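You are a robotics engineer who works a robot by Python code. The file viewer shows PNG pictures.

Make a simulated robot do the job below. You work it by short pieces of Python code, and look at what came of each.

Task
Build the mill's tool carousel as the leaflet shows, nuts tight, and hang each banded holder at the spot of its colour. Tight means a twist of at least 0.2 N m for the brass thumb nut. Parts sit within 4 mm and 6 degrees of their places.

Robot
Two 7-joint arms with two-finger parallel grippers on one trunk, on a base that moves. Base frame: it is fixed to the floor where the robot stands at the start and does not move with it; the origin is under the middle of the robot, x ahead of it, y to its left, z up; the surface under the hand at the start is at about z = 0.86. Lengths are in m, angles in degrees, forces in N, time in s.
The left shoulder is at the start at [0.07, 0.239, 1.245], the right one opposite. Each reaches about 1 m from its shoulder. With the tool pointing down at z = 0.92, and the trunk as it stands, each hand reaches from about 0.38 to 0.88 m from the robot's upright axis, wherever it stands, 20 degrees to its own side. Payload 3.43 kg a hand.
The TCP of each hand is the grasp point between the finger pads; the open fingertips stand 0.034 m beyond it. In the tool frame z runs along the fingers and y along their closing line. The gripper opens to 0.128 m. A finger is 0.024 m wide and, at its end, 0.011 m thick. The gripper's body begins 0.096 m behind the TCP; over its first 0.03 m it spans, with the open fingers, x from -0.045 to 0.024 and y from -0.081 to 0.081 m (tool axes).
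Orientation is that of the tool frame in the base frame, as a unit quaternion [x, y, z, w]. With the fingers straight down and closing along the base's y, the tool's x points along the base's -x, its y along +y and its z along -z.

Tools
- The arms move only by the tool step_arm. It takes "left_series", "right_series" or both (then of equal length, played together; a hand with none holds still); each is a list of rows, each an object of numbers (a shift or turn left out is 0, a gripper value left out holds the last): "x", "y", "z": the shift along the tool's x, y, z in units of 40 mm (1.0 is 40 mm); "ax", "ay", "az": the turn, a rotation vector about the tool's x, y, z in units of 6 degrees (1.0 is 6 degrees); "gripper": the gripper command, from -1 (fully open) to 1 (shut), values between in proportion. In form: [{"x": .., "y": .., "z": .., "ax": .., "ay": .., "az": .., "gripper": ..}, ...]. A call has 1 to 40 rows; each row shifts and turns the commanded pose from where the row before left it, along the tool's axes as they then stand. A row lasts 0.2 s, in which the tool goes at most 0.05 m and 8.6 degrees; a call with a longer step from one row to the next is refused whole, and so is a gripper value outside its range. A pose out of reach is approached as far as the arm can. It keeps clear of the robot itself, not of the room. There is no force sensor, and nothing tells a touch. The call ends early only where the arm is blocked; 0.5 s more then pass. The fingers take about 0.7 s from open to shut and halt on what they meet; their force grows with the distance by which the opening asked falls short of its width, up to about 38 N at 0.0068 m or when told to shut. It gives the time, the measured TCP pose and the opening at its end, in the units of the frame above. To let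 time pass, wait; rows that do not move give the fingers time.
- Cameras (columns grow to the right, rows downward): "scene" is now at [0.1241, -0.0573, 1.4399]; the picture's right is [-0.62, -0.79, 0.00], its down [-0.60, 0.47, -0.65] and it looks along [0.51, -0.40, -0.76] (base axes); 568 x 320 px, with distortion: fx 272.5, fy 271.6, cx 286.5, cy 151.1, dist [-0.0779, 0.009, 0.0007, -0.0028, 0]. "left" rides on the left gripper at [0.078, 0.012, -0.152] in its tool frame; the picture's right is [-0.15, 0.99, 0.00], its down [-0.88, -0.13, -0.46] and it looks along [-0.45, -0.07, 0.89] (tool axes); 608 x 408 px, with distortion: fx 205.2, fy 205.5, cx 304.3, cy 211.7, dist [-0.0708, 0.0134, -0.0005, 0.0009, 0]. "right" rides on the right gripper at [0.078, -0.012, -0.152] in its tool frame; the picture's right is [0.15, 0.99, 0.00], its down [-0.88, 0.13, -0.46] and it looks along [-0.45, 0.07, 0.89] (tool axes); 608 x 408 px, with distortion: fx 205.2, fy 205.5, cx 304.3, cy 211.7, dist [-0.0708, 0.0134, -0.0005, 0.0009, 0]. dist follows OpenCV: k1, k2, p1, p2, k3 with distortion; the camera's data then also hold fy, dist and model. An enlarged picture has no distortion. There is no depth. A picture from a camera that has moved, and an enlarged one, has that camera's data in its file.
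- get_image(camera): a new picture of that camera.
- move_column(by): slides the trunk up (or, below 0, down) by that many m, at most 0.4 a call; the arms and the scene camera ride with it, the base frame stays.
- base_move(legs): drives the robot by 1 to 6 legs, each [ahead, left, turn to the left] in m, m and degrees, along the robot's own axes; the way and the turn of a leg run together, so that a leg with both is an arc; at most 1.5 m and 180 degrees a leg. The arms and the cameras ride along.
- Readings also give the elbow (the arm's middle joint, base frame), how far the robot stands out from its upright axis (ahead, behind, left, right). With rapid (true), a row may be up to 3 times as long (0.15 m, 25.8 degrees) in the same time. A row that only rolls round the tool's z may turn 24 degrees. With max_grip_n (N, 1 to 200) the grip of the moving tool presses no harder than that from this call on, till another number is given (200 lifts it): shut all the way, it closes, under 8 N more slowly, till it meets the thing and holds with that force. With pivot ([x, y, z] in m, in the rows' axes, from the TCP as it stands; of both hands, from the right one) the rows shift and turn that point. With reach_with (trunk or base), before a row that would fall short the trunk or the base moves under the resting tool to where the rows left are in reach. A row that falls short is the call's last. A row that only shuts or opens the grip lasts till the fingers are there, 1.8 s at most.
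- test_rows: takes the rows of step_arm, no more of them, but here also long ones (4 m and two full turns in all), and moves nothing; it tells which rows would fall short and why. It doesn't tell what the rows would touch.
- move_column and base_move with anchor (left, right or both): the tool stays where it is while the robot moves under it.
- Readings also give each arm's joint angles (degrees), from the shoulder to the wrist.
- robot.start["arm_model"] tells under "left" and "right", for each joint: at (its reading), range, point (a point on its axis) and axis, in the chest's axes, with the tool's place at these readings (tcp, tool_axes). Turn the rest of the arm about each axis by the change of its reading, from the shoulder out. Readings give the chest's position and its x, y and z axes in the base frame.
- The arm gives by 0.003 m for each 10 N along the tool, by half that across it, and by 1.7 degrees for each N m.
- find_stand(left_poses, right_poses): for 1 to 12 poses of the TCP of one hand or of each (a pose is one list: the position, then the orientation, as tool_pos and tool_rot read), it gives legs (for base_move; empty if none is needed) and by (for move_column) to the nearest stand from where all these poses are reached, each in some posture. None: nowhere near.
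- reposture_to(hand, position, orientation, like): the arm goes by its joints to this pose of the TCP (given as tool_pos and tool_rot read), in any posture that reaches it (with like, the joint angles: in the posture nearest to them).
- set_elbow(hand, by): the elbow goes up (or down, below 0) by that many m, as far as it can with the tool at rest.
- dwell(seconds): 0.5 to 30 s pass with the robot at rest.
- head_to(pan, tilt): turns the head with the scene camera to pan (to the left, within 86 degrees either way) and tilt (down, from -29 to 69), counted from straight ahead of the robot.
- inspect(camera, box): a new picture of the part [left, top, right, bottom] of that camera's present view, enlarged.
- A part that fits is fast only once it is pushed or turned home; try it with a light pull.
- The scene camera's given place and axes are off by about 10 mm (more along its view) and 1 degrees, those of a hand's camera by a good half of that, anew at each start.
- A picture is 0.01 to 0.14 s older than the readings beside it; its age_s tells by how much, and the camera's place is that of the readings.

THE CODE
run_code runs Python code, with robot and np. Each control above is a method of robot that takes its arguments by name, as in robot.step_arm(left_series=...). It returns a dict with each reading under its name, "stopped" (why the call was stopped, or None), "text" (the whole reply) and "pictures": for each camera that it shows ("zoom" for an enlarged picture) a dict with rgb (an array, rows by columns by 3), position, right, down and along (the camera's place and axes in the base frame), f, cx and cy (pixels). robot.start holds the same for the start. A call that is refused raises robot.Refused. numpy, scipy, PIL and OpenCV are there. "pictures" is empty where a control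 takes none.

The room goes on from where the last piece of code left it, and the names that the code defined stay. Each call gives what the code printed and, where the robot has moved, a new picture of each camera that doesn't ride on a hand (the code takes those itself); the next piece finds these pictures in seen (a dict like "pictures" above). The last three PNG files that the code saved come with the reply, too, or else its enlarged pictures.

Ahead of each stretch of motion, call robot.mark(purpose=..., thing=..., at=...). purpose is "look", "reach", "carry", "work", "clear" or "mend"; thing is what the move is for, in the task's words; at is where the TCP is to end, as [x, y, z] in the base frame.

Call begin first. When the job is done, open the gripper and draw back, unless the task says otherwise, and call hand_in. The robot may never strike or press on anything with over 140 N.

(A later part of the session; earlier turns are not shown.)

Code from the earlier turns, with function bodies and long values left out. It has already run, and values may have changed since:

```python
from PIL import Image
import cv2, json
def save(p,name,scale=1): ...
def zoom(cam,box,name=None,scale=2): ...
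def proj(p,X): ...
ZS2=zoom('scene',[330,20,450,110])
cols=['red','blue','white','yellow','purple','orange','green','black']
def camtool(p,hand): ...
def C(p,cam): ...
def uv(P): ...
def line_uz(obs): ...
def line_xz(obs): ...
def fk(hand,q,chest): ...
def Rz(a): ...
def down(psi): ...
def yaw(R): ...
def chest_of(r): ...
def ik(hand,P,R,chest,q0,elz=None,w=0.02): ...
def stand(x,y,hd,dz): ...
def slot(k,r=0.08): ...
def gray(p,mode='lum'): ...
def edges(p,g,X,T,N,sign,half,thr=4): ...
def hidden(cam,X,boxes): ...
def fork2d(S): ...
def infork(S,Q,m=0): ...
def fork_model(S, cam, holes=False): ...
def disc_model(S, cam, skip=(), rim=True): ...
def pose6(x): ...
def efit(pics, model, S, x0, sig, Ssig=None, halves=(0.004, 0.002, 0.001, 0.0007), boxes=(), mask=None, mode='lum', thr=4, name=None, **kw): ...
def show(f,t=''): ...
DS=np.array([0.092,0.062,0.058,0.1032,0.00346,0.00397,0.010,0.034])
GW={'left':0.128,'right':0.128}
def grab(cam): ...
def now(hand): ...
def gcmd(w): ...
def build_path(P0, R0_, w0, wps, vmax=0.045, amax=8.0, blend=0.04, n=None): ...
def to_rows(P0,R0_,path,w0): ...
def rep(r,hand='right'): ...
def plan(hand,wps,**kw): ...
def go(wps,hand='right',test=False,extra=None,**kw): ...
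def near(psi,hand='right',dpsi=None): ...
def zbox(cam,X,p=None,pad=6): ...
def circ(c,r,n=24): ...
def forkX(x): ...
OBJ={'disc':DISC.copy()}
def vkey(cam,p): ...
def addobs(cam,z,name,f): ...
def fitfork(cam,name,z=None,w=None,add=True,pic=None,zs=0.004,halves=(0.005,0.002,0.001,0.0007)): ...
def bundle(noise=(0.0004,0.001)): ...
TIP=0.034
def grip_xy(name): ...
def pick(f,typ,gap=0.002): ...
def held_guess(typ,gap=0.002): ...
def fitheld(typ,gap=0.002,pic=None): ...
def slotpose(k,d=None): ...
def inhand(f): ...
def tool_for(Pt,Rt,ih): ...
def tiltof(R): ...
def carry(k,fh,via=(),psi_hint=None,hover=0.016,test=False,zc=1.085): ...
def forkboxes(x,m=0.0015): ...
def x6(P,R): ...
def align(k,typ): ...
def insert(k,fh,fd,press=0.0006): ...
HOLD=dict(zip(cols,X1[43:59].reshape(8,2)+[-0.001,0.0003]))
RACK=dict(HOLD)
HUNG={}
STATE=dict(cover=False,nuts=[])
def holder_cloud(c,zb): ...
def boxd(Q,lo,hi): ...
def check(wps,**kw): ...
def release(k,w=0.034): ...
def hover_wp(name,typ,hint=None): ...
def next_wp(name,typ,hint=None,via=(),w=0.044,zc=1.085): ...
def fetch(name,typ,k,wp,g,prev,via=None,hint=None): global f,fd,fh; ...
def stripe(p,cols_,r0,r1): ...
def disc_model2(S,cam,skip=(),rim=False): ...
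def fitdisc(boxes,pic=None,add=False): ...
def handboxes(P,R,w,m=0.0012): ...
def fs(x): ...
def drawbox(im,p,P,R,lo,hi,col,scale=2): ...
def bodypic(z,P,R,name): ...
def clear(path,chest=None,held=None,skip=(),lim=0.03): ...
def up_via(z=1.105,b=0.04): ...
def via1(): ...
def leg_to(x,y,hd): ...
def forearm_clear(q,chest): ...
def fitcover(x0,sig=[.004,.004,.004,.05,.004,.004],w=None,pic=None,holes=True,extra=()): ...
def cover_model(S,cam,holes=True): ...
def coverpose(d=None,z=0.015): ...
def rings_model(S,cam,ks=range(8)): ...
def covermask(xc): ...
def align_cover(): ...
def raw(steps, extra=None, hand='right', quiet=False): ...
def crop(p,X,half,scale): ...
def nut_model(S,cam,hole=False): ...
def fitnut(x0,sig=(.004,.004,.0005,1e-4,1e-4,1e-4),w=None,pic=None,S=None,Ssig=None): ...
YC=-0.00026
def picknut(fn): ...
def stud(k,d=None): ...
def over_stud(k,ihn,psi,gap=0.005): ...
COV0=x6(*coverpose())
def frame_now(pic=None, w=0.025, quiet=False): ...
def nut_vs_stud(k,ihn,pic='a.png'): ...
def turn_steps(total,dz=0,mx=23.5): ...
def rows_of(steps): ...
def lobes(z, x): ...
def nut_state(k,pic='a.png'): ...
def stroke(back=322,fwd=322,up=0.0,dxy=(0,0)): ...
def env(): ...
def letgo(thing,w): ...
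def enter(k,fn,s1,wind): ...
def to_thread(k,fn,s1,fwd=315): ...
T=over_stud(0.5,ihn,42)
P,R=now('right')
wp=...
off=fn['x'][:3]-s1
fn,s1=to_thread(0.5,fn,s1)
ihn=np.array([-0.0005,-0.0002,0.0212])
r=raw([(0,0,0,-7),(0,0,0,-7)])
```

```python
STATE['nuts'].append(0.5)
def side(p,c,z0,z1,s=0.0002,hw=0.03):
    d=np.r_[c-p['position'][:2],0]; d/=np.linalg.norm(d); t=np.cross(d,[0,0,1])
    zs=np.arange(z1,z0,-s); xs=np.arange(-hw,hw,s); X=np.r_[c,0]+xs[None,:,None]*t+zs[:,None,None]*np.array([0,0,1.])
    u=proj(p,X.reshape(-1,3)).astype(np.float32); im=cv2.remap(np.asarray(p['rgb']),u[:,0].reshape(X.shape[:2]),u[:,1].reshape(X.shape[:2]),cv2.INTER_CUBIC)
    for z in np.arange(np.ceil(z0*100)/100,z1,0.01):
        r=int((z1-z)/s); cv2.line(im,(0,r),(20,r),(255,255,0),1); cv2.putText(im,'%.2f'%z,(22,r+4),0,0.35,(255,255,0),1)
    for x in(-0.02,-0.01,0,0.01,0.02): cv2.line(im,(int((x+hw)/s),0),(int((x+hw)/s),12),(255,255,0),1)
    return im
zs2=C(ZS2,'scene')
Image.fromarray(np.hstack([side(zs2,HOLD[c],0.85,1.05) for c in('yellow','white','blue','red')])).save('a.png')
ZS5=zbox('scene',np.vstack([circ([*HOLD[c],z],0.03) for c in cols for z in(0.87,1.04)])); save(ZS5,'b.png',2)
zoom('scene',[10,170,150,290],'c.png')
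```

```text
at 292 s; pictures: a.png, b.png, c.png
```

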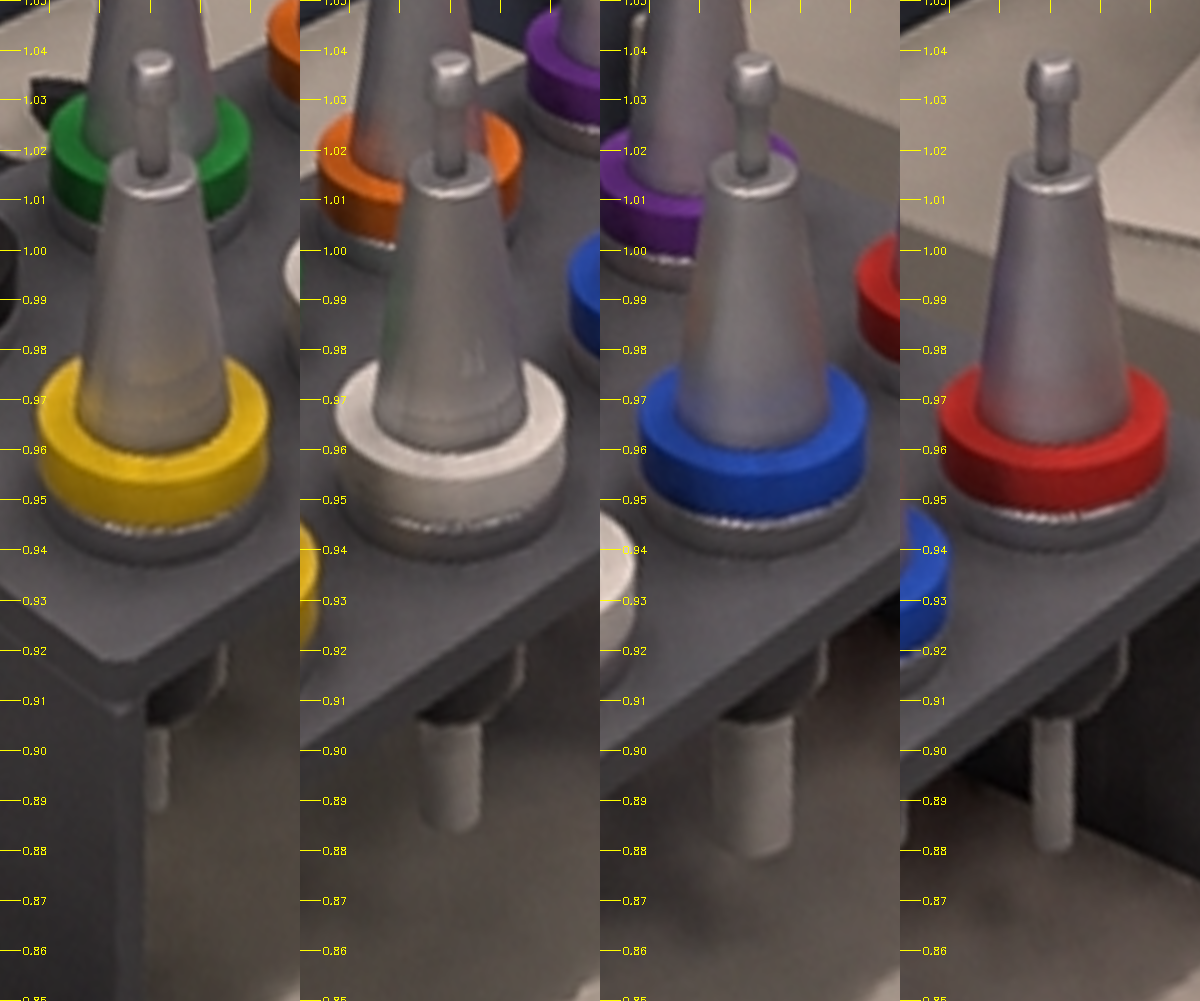

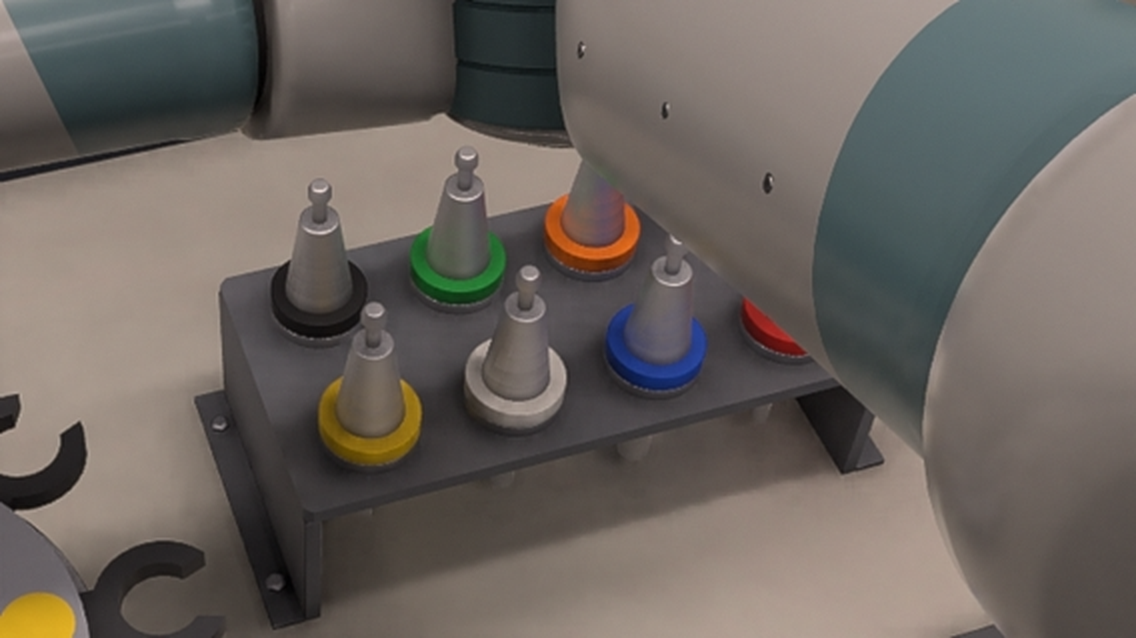

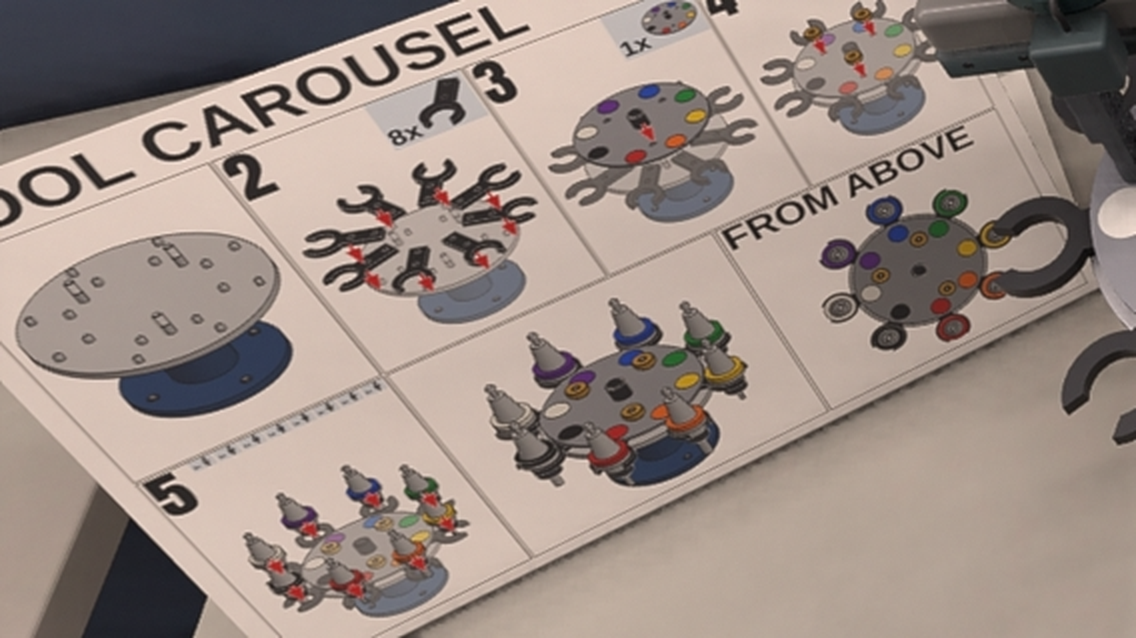

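```python
SLOT=dict(purple=0,white=1,black=2,red=3,orange=4,yellow=5,green=6,blue=7)
HS=np.array([0.023,0.0100,0.0159])
def band_model(S,cam,sign=1):
    b=np.arctan2(cam[1],cam[0]); rows=[];T=[]
    for t in np.radians(np.arange(-80,81,4)): rows.append((b+t,0,0.95,sign))
    for t in np.radians(np.r_[np.arange(96,145,3),np.arange(216,265,3)]): rows.append((b+t,0,0.05,sign))
    for t in np.radians(np.arange(-90,91,5)): rows.append((b+t,2,0,-sign))
    A=np.array(rows); j=A[:,1].astype(int); N=np.c_[np.cos(A[:,0]),np.sin(A[:,0]),0*A[:,0]]
    return (lambda S: N*S[j][:,None]-np.outer(A[:,2],[0,0,S[1]])),np.c_[-N[:,1],N[:,0],N[:,2]],N,A[:,3]
def fitband(c,x0,w,pic=None,sz=0.0007,cam='right',Ssig=None):
    z=zbox(cam,np.vstack([circ(x0[:3],0.027),circ(x0[:3]+[0,0,0.07],0.008)])); bx=handboxes(*camtool(z,'right'),w) if cam=='right' else ()
    f=efit([C(z,cam)],band_model,HS,x0,[.003,.003,sz,1e-4,1e-4,1e-4],Ssig=Ssig,boxes=bx,mode='lum' if c in('black','white') else 'sat',halves=(0.004,0.002,0.001),thr=1.5,name=pic,sign=-1 if c=='white' else 1); show(f,c); f['z']=z; return f
def to_holder(c,psi,zc=1.105,z1=None,via=(),test=False):
    P,R=now('right'); p=RACK[c]
    wp=[dict(p=[P[0],P[1],z1 or zc],v=0.035,b=0.015)]+list(via)+[dict(p=[*p,zc],psi=psi,w=0.056,b=0.025,tilt=[0,0,0]),dict(p=[*p,1.02],v=0.03)]
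    clear(plan('right',wp)[1],lim=0.02)
    if test: return wp
    robot.mark(purpose='reach',thing=c+' holder',at=[*p,0.987]); r=go(wp); assert not r['stopped']
    return fitband(c,np.r_[p,0.967,0,0,0],0.056,pic='a.png')
letgo('brass thumb nut',0.036)
fb=to_holder('purple',near(-150))
z=zbox('scene',circ([0.498,-0.448,1.0],0.11)); save(z,'b.png',2); save(grab('right'),'c.png',2)
```

```text
width 0.0362
shoulder-wrist 0.470..0.595 {('finger', 'nuts'): (5, (0.534, -0.402, 1.056)), ('finger', 'studs'): (14, (0.534, -0.402, 1.056)), ('finger', 'rack_purple'): (15, (0.539, -0.925, 1.02)), ('finger', 'knob'): (17, (0.534, -0.402, 1.056))}
t 297.9 stop None right [ 0.5385 -0.9258  1.0156] psi -150.13 tilt [ 0.15 -0.09] read [0.5377, -0.9257, 1.0168] w 0.0558 q [55.7, 76.0, -77.3, 89.9, -98.2, 69.4, -10.1] elb [0.2326, -1.002, 1.3771]
purple pos [ 0.5393 -0.9295  0.9664] yaw/tilt [-0. -0.  0.] n 99 rms mm 0.066 sd [0.06 0.05 0.22 0.1  0.1  0.1 ]
at 298 s; pictures: scene, a.png, b.png, c.png
```

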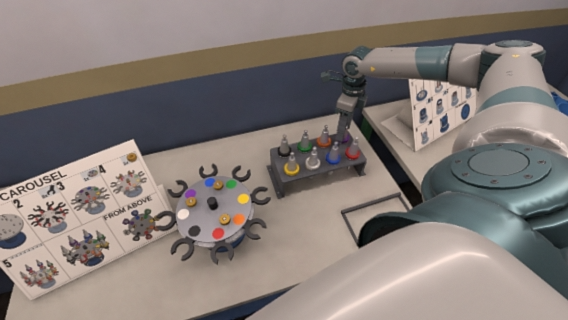

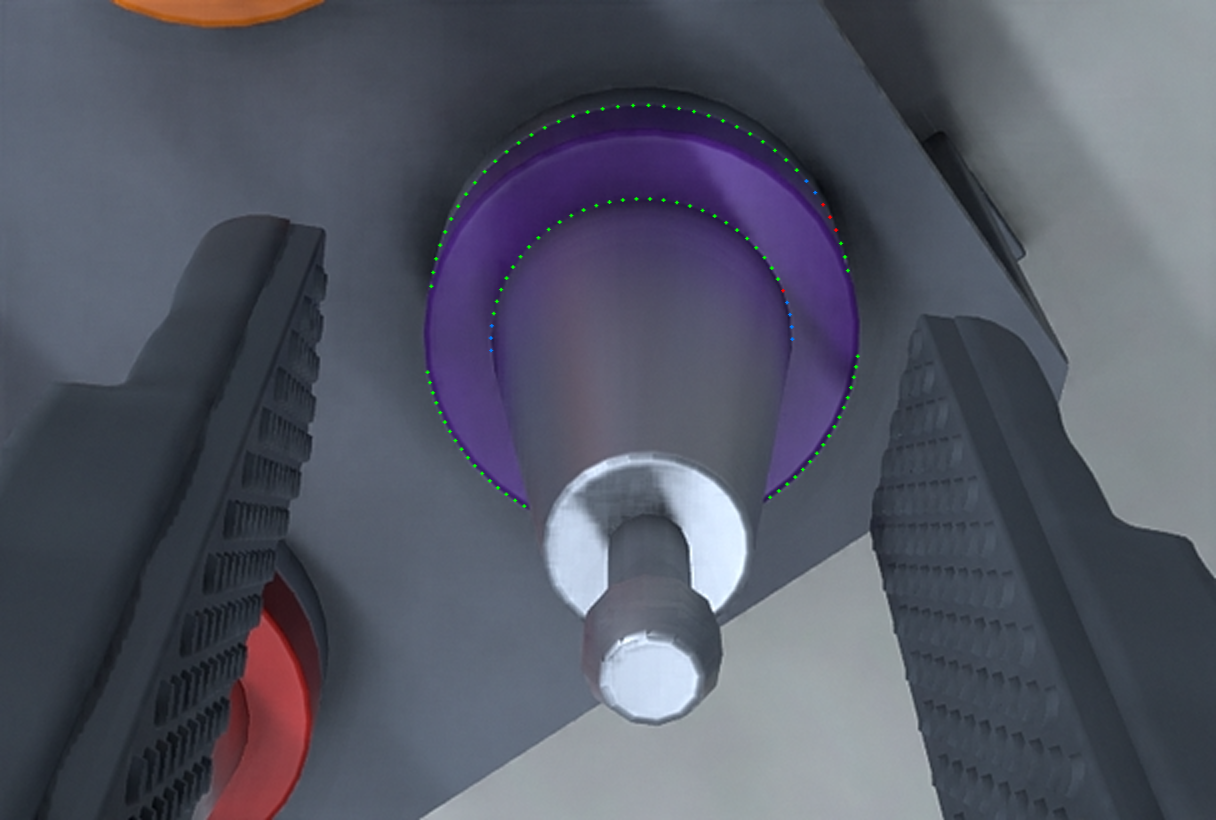

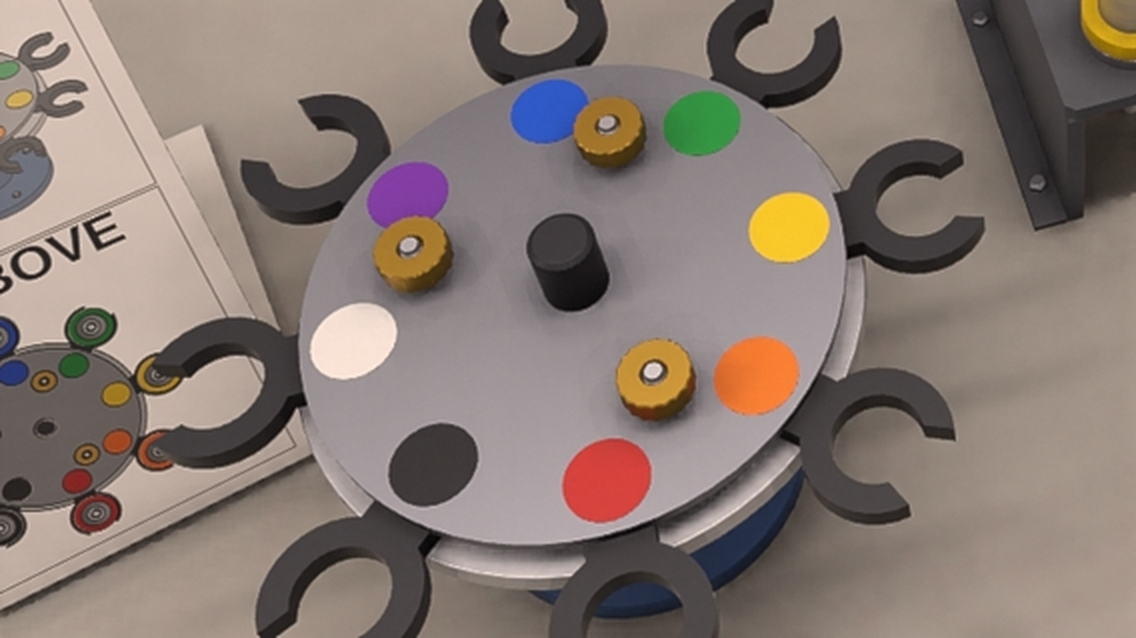

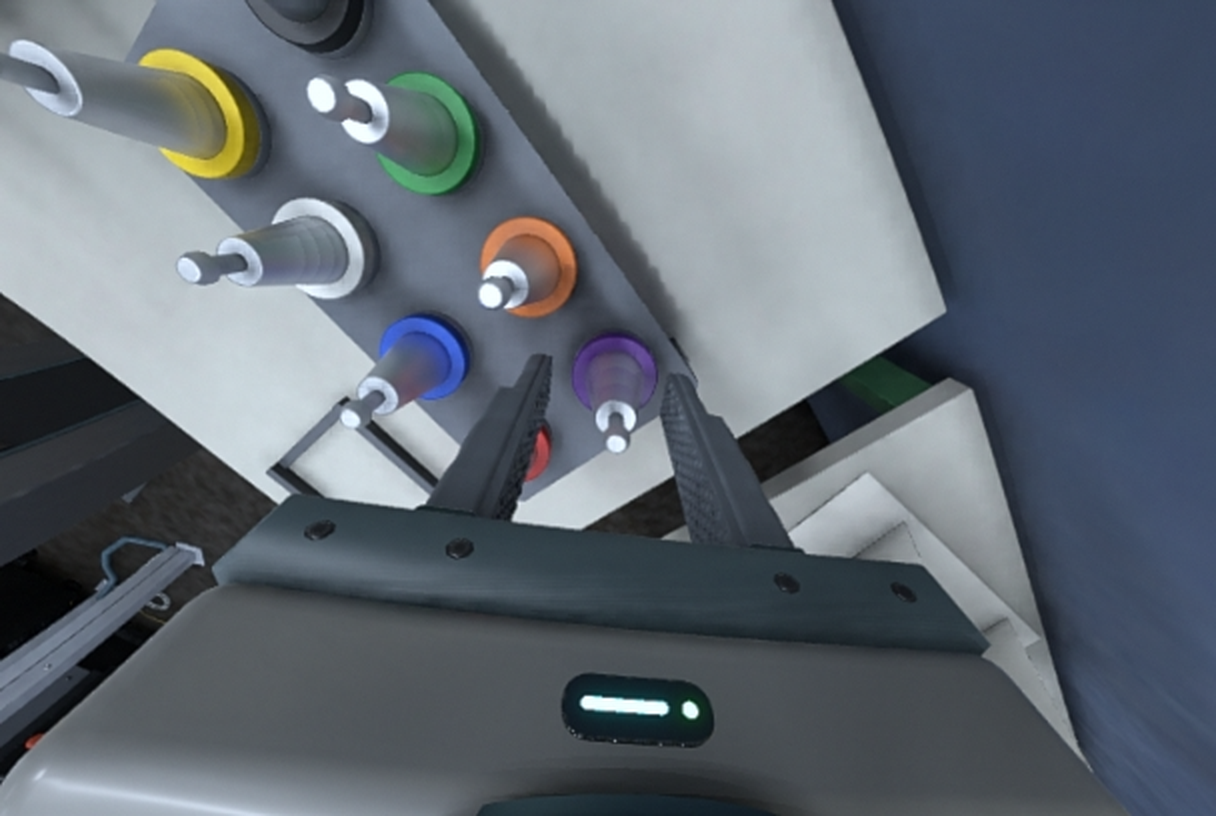

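```python
for c in('orange','green','blue','white','yellow'):
    f=fitband(c,np.r_[RACK[c]+[0,-0.002],0.967,0,0,0],0.056)
    if f['n']>50: print('   shift',(f['x'][:2]-RACK[c])*1e3); RACK[c]=f['x'][:2].copy()
RACK['red']=RACK['red']+[0.0005,-0.003]
def pickholder(c,fb):
    o=fb['x']; P,R=now('right'); t=o[:3]-down(yaw(R))@[0,YC,0]; zt=o[2]-0.0145+TIP
    rows,path=plan('right',[dict(p=[t[0],t[1],zt+0.019],v=0.008,b=0.003),dict(p=[t[0],t[1],zt],v=0.012)])
    r=robot.step_arm(right_series=rows+[dict(x=0),dict(gripper=1.0)]); GW['right']=0.0; rep(r); assert not r['stopped']
    P,R=now('right'); f=fitband(c,np.r_[P[:2],o[2],0,0,0],0.046,pic='a.png'); ih=(f['x'][:3]-P)@R; print('band top in tool',ih*1e3)
    assert 0.042<r['right_gripper_width']<0.048; return ih
ihh=pickholder('purple',fb)
```

```text
orange pos [ 0.5571 -0.8618  0.9661] yaw/tilt [-0.  0.  0.] n 84 rms mm 0.117 sd [0.06 0.04 0.22 0.1  0.1  0.1 ]
   shift [ 0.8591 -3.459 ]
green pos [ 0.5749 -0.794   0.9661] yaw/tilt [0. 0. 0.] n 97 rms mm 0.087 sd [0.03 0.08 0.19 0.1  0.1  0.1 ]
   shift [ 0.5504 -2.9737]
blue pos [ 0.4839 -0.8425  0.9666] yaw/tilt [ 0. -0.  0.] n 104 rms mm 0.055 sd [0.11 0.04 0.21 0.1  0.1  0.1 ]
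   shift [ 0.1551 -2.6946]
white pos [ 0.502  -0.7753  0.9671] yaw/tilt [-0. -0. -0.] n 109 rms mm 0.140 sd [0.09 0.1  0.2  0.1  0.1  0.1 ]
   shift [ 0.8547 -2.8044]
yellow pos [ 0.5194 -0.7072  0.9662] yaw/tilt [0. 0. 0.] n 109 rms mm 0.082 sd [0.06 0.14 0.18 0.1  0.1  0.1 ]
   shift [ 0.2053 -2.6775]
t 300.2 stop None right [ 0.5391 -0.9305  0.9861] psi -150.00 tilt [ 0.13 -0.23] read [0.5392, -0.9289, 0.9864] w 0.046 q [53.3, 74.2, -77.9, 87.0, -98.8, 66.3, -11.1] elb [0.2378, -0.9948, 1.3683]
purple pos [ 0.5388 -0.9303  0.9665] yaw/tilt [-0. -0.  0.] n 78 rms mm 0.072 sd [0.07 0.06 0.22 0.1  0.1  0.1 ]
band top in tool [-0.1507 -0.2437 19.5999]
at 300 s; pictures: scene, a.png
```

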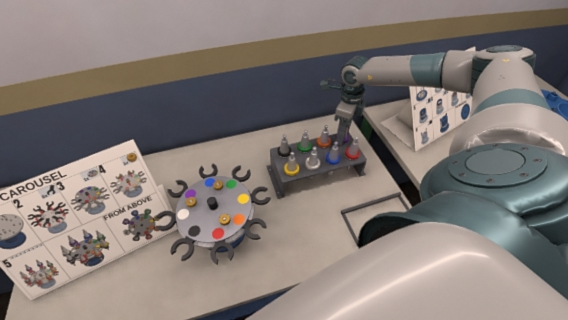

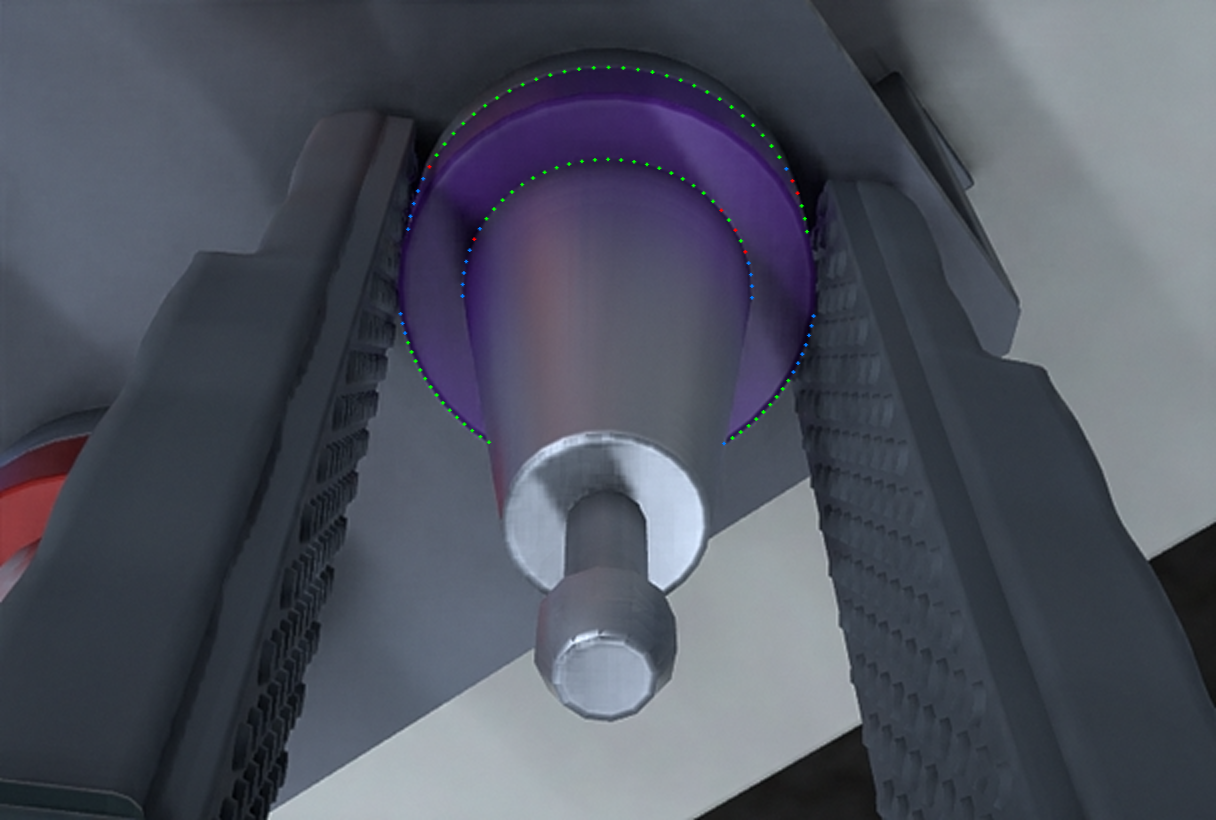

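```python
P,R=now('right'); print(P,yaw(R),tiltof(R) if True else '')
print(RACK,HUNG,SLOT,GW)
```

```text
[ 0.5391 -0.9305  0.9861] -149.99632957842837 [ 0.1346 -0.2334  0.0003]
{'red': array([ 0.4662, -0.9093]), 'blue': array([ 0.4839, -0.8425]), 'white': array([ 0.502 , -0.7753]), 'yellow': array([ 0.5194, -0.7072]), 'purple': array([ 0.5386, -0.9254]), 'orange': array([ 0.5571, -0.8618]), 'green': array([ 0.5749, -0.794 ]), 'black': array([ 0.5927, -0.7241])} {} {'purple': 0, 'white': 1, 'black': 2, 'red': 3, 'orange': 4, 'yellow': 5, 'green': 6, 'blue': 7} {'left': 0.128, 'right': 0.0}
at 300 s; pictures: none, as the robot has not moved
```

```python
print(YC,TIP,ihh)
save(grab('scene'),'s.png',2); save(grab('right'),'r.png',2)
```

```text
-0.00026 0.034 [-0.0002 -0.0002  0.0196]
at 300 s; pictures: s.png, r.png
```

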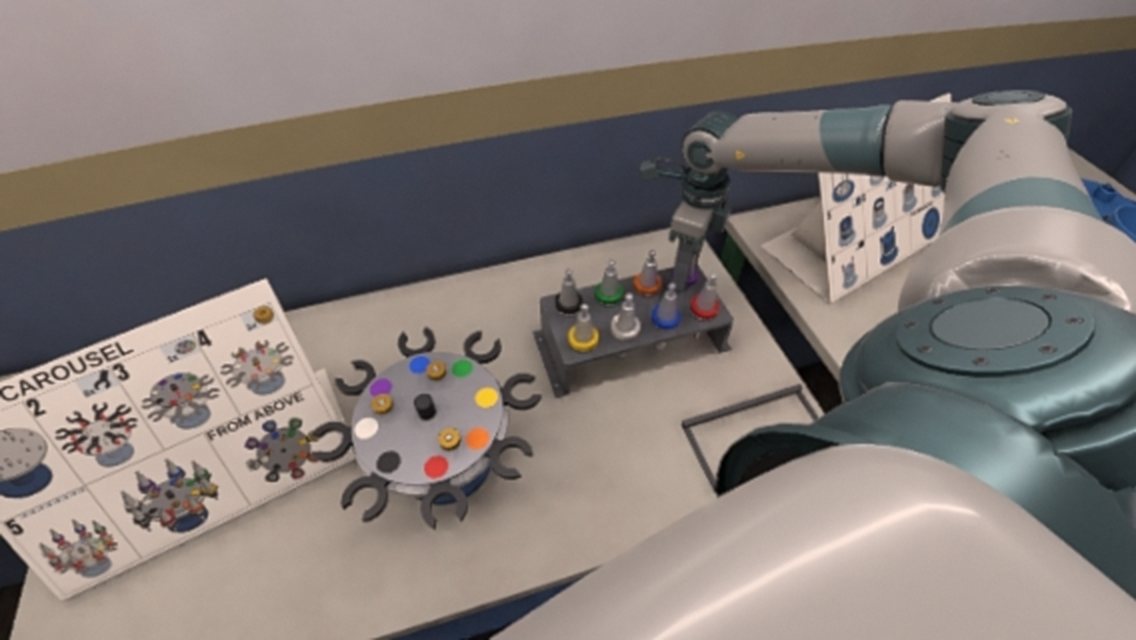

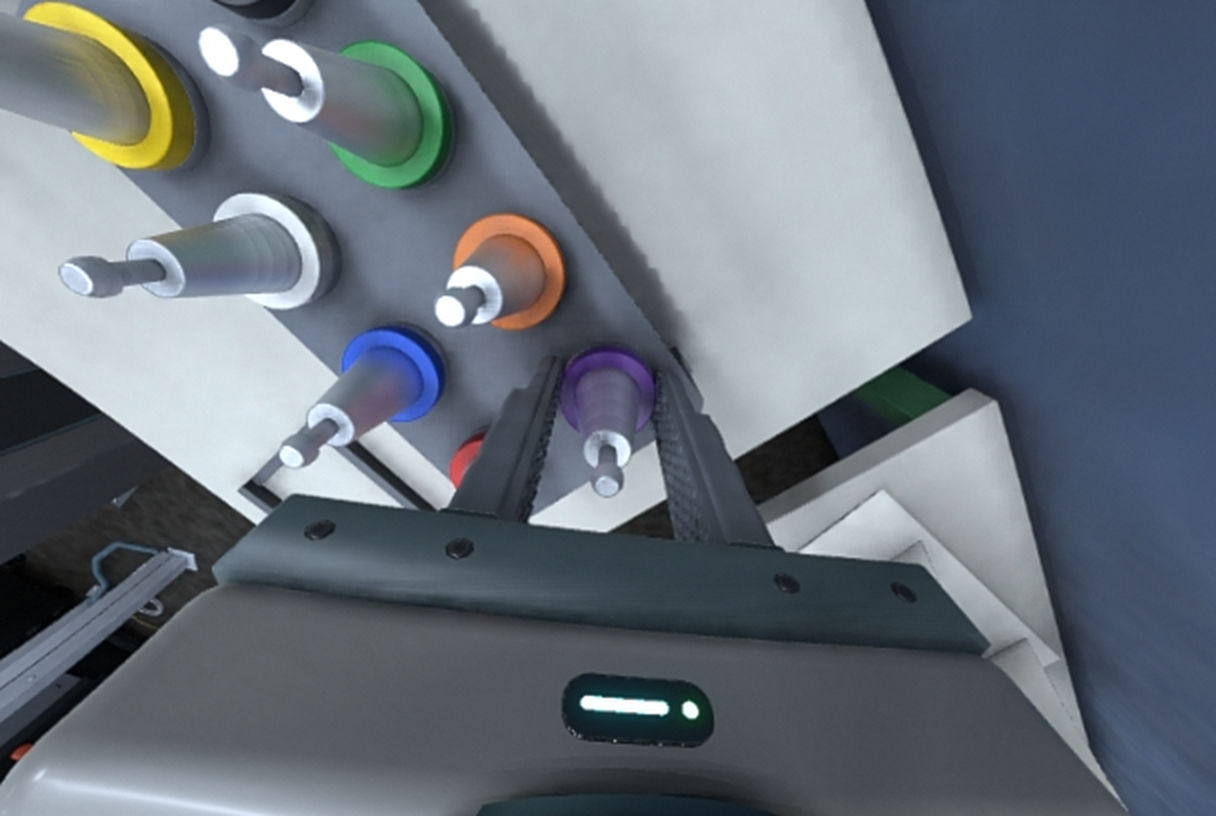

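```python
def ringc(k,d=None):
    p,R=slotpose(k,d); return p+R@[0.036,0,0]
HELD=([-0.023,-0.023,-0.055],[0.023,0.023,0.122])
del RACK['purple']
P,R=now('right'); t=ringc(0); print(t)
wp=[dict(dp=[0,0,0.045],v=0.018,b=0.004),dict(p=[P[0],P[1],1.19],v=0.04,b=0.02),dict(p=[t[0],t[1],1.18],psi=-150,tilt=[0,0,0],b=0.025),dict(p=[t[0],t[1],1.135],v=0.03)]
check(wp,held=HELD)
```

```text
[ 0.6091 -0.3838  0.9998]
shoulder-wrist 0.500..0.606 {('held', 'rack'): (0, (0.539, -0.93, 0.993)), ('finger', 'rack'): (10, (0.539, -0.93, 0.993)), ('held', 'forks'): (13, (0.609, -0.384, 1.135)), ('held', 'rack_orange'): (17, (0.539, -0.93, 0.993)), ('held', 'rack_red'): (22, (0.539, -0.93, 0.993)), ('held', 'disc'): (23, (0.609, -0.384, 1.135)), ('finger', 'rack_orange'): (25, (0.539, -0.93, 0.993)), ('held', 'rack_black'): (26, (0.567, -0.711, 1.186)), ('held', 'rack_green'): (27, (0.56, -0.769, 1.187)), ('held', 'rack_yellow'): (28, (0.567, -0.711, 1.186))}
22 rows: every row is in reach
at 300 s; pictures: scene
```

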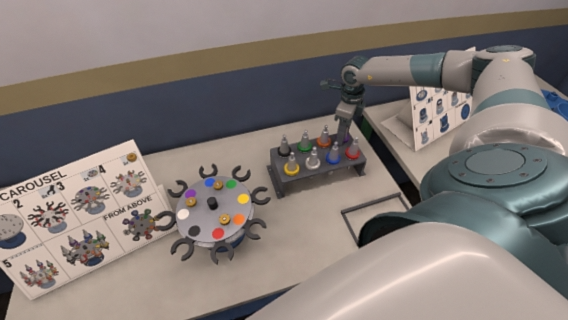

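```python
robot.mark(purpose='carry',thing='purple holder',at=[t[0],t[1],1.036])
r=go(wp)
P,R=now('right'); print(P,yaw(R),tiltof(R))
save(grab('right'),'r.png',2)
z=zbox('scene',np.vstack([circ(np.r_[t[:2],0.99],0.05),circ(np.r_[t[:2],1.16],0.05)])); save(z,'s.png',2)
f=fitband('purple',np.r_[P+R@ihh,0,0,0],0.046); print((f['x'][:3]-P)@R*1e3)
fc,fd=frame_now(pic='a.png',w=0.046)
print(ringc(0,fd['x']))
```

```text
t 305.9 stop None right [ 0.6098 -0.3842  1.1372] psi -150.17 tilt [0.17 0.19] read [0.6111, -0.3833, 1.1389] w 0.046 q [73.0, 21.9, -75.9, 93.8, -105.5, 97.9, 44.2] elb [0.4807, -0.6956, 1.3377]
[ 0.6098 -0.3842  1.1372] -150.17441724324388 [ 0.17    0.1938 -0.0003]
purple pos [ 0.6093 -0.3843  1.1161] yaw/tilt [ 0.  0. -0.] n 82 rms mm 0.077 sd [0.07 0.06 0.23 0.1  0.1  0.1 ]
[-0.5799 -0.1775 21.1074]
cover pos [ 0.4981 -0.4485  1.0035] yaw/tilt [29.86  0.01 -0.01] n 13 rms mm 0.055 sd [0.35 0.41 0.68 1.87 1.97 1.97]
rings 4 pos [ 0.499  -0.4486  0.9892] yaw/tilt [30.07  0.27 -0.18] n 362 rms mm 0.109 sd [0.05 0.03 0.09 0.3  0.76 0.66]
[ 0.6097 -0.3845  0.9998]
at 306 s; pictures: scene, r.png, s.png, a.png
```

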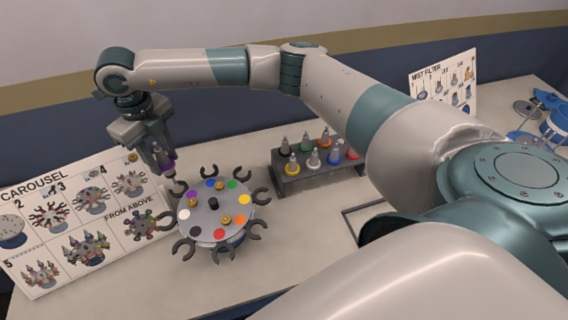

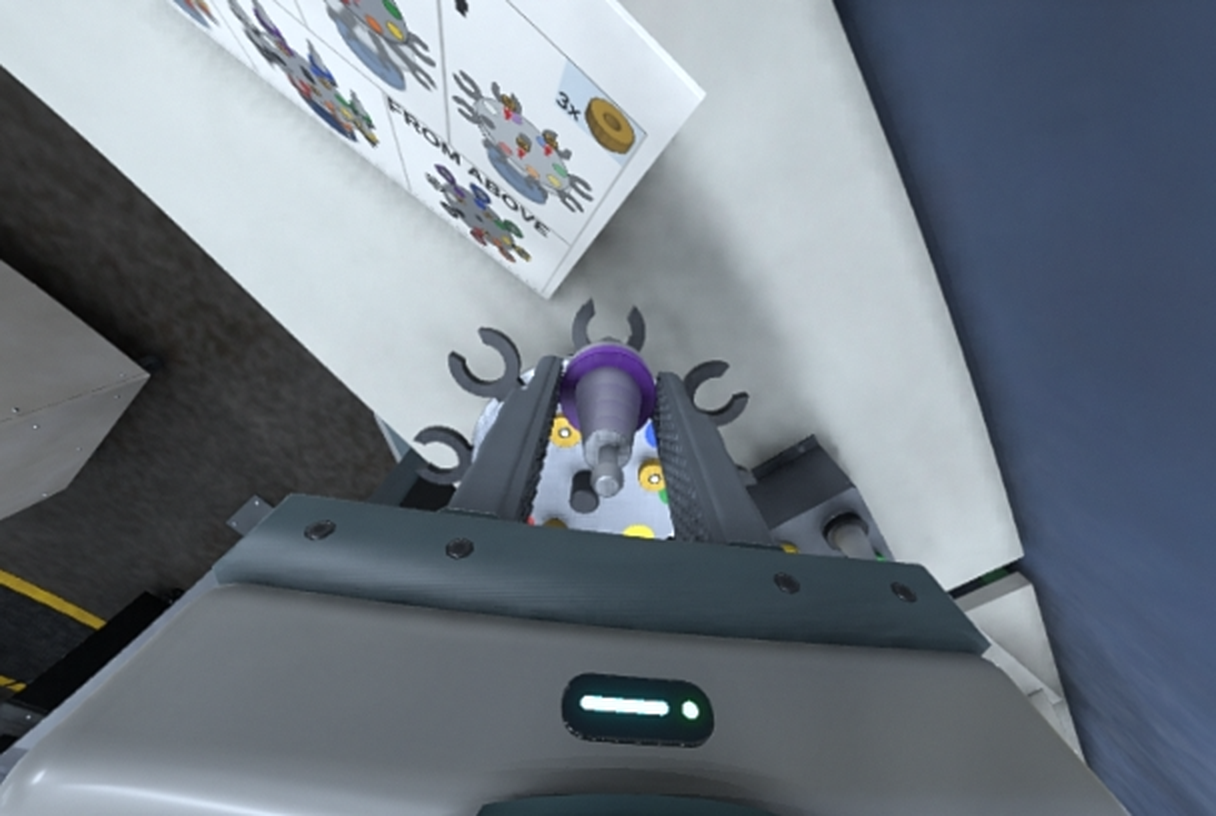

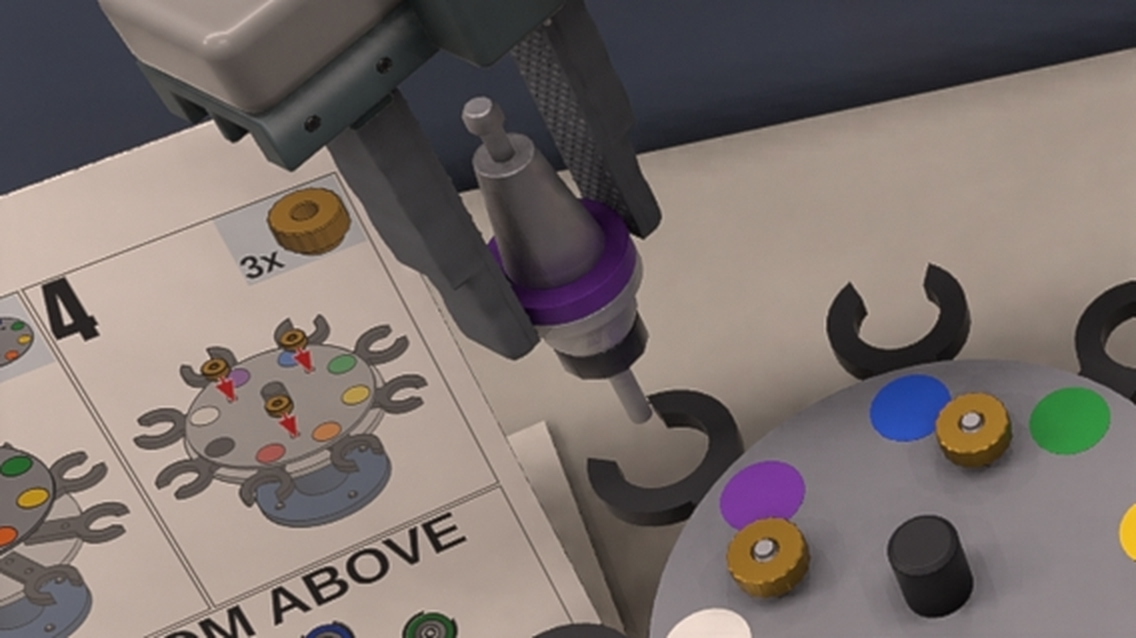

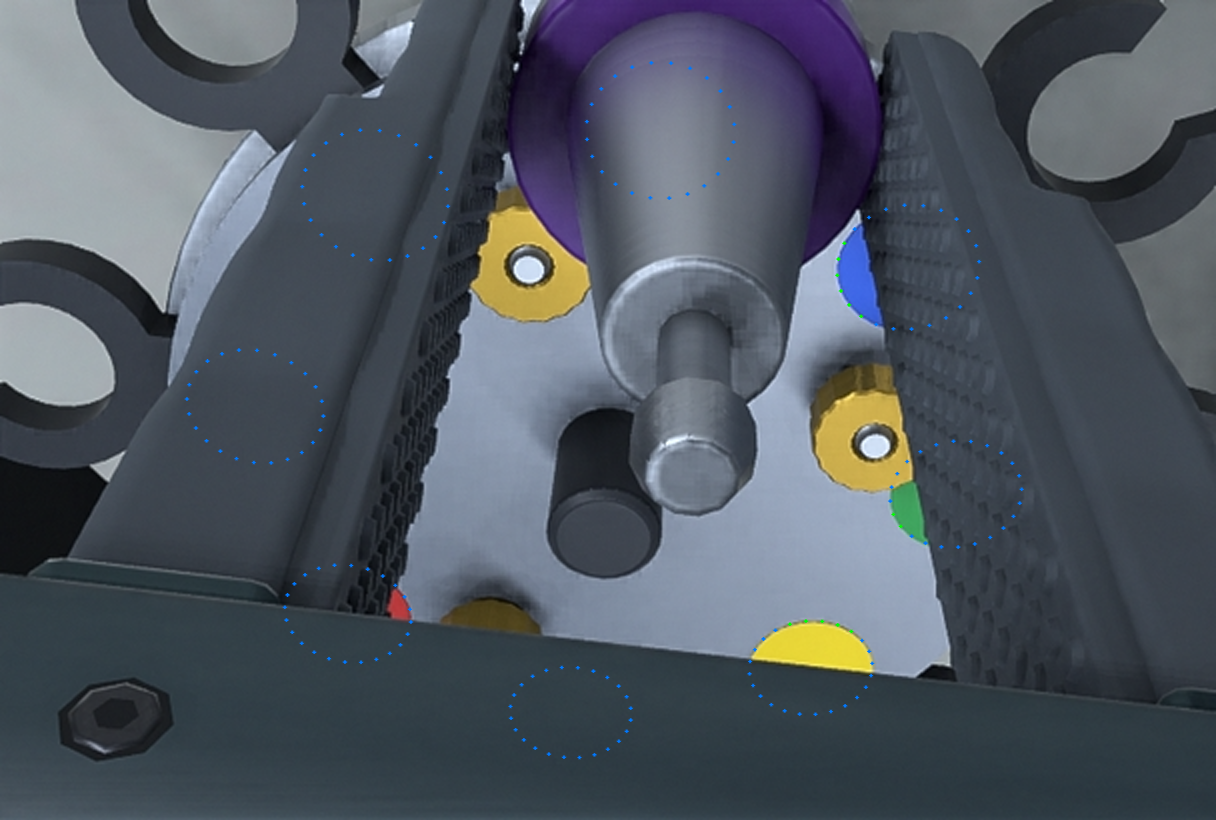

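```python
def ringfit(k,w=0.046,pic=None,holder=True):
    # rings as the hand camera sees them now, hand and held/hung holders masked
    P,R=now('right'); pc=C(grab('right'),'right'); hb=handboxes(P,R,w)
    if holder: hb+=[(P,R,np.array([-.021,-.024,0.018]),np.array([.0235,.024,0.038])),(P,R,np.array([-.0155,-.0155,-0.055]),np.array([.0155,.0155,0.077])),(P,R,np.array([-.007,-.007,0.07]),np.array([.007,.007,0.122]))]
    for c,p in HUNG.items():
        Q=np.r_[p,1.0]; hb+=[(Q,np.eye(3),np.array([-.024,-.024,0]),np.array([.024,.024,0.018])),(Q,np.eye(3),np.array([-.016,-.016,-0.04]),np.array([.016,.016,0.09]))]
    pics=[]
    for j in range(8):
        X=circ(ringc(j),0.028); u=proj(pc,X)
        vis=covermask(COV0)(pc,X)&~hidden(pc['position'],X,hb)&(u[:,1]>3)&(u[:,0]>3)&(u[:,0]<605)&(u[:,1]<405)
        if vis.sum()>4: pics.append(C(zbox('right',X[vis],p=pc),'right'))
    fd=efit(pics,rings_model,DS,OBJ['disc'],[.002,.002,.001,.004,.002,.002],boxes=hb,mask=covermask(COV0),halves=(0.003,0.0015,0.001),name=pic)
    show(fd,'rings %d'%len(pics)); return ringc(k,fd['x']),fd
tc=ringc(0,fd['x']); ih=np.array([-0.0004,-0.0002,0.020]); tt=tc-down(-150)@ih
r=go([dict(p=[tt[0],tt[1],1.080],psi=-150,tilt=[0,0,0],v=0.025)])
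P,R=now('right'); tc,fd=ringfit(0,pic='a.png'); print('ring',tc,'nose',P+R@(ih+[0,0,0.05]),'err mm',(tc-(P+R@(ih+[0,0,0.05])))*1e3)
z=zbox('scene',np.vstack([circ(np.r_[t[:2],0.97],0.04),circ(np.r_[t[:2],1.08],0.04)])); save(z,'s.png',2)
```

```text
t 307.6 stop None right [ 0.6088 -0.3847  1.0812] psi -150.16 tilt [0.22 0.04] read [0.6095, -0.3843, 1.0815] w 0.046 q [68.9, 21.8, -78.3, 91.5, -109.6, 93.5, 42.5] elb [0.4744, -0.6982, 1.3084]
rings 5 pos [ 0.4976 -0.4475  0.9904] yaw/tilt [30.17  0.02 -0.09] n 203 rms mm 0.063 sd [0.07 0.03 0.09 0.41 1.06 0.71]
ring [ 0.6083 -0.3832  1.0006] nose [ 0.6083 -0.3845  1.0112] err mm [  0.011    1.2728 -10.5766]
at 308 s; pictures: scene, s.png
```

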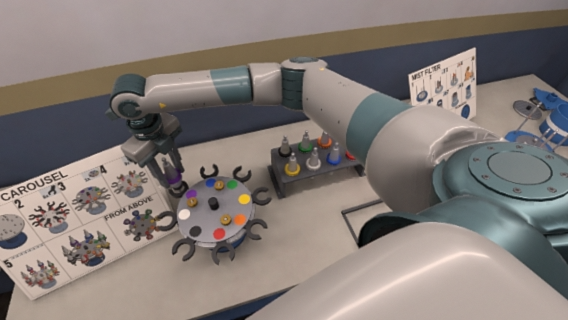

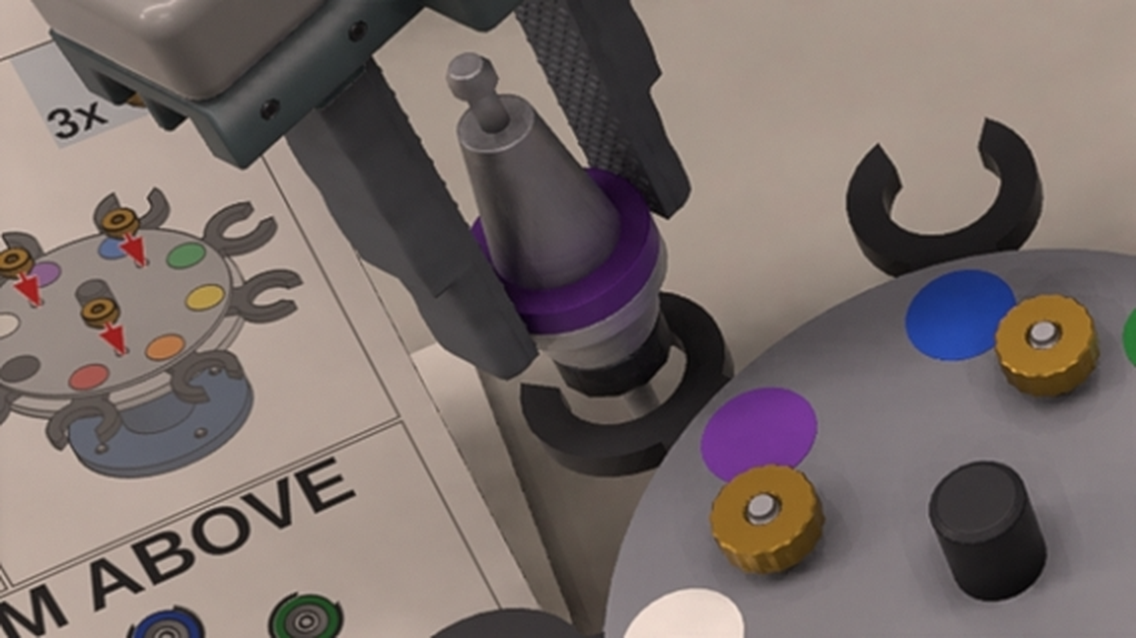

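```python
def seat(tc,ih,psi,extra=0.0005):
    P,R=now('right'); e=tc-(P+R@(ih+[0,0,0.045])); zt=tc[2]+0.0167+ih[2]-extra
    r=go([dict(p=[P[0]+e[0],P[1]+e[1],P[2]-0.008],v=0.008,b=0.003),dict(p=[P[0]+e[0],P[1]+e[1],zt],v=0.011)])
    P,R=now('right'); print('aim z %.4f'%zt,'got %.4f'%P[2]); return r
r=seat(tc,ih,-150)
P,R=now('right'); f=fitband('purple',np.r_[P+R@ih,0,0,0],0.046,pic='a.png'); print((f['x'][:3]-P)@R*1e3)
tc2,fd=ringfit(0); print('band - ring',(f['x'][:3]-tc2)*1e3)
z=zbox('scene',np.vstack([circ(np.r_[t[:2],0.96],0.04),circ(np.r_[t[:2],1.06],0.04)])); save(z,'s.png',2)
```

```text
t 309.2 stop None right [ 0.6093 -0.3839  1.0363] psi -150.13 tilt [ 0.1 -0. ] read [0.6098, -0.3834, 1.0375] w 0.046 q [65.9, 20.9, -80.1, 88.5, -112.5, 90.0, 41.0] elb [0.4653, -0.693, 1.2854]
aim z 1.0368 got 1.0363
purple pos [ 0.6089 -0.3837  1.0163] yaw/tilt [-0. -0. -0.] n 81 rms mm 0.081 sd [0.07 0.06 0.23 0.1  0.1  0.1 ]
[-0.2376 -0.2336 19.9806]
rings 3 pos [ 0.4983 -0.4483  0.9897] yaw/tilt [30.18 -0.02  0.02] n 133 rms mm 0.037 sd [0.08 0.05 0.12 0.56 1.11 1.24]
band - ring [-0.0105  0.1492 16.6605]
at 309 s; pictures: scene, a.png, s.png
```

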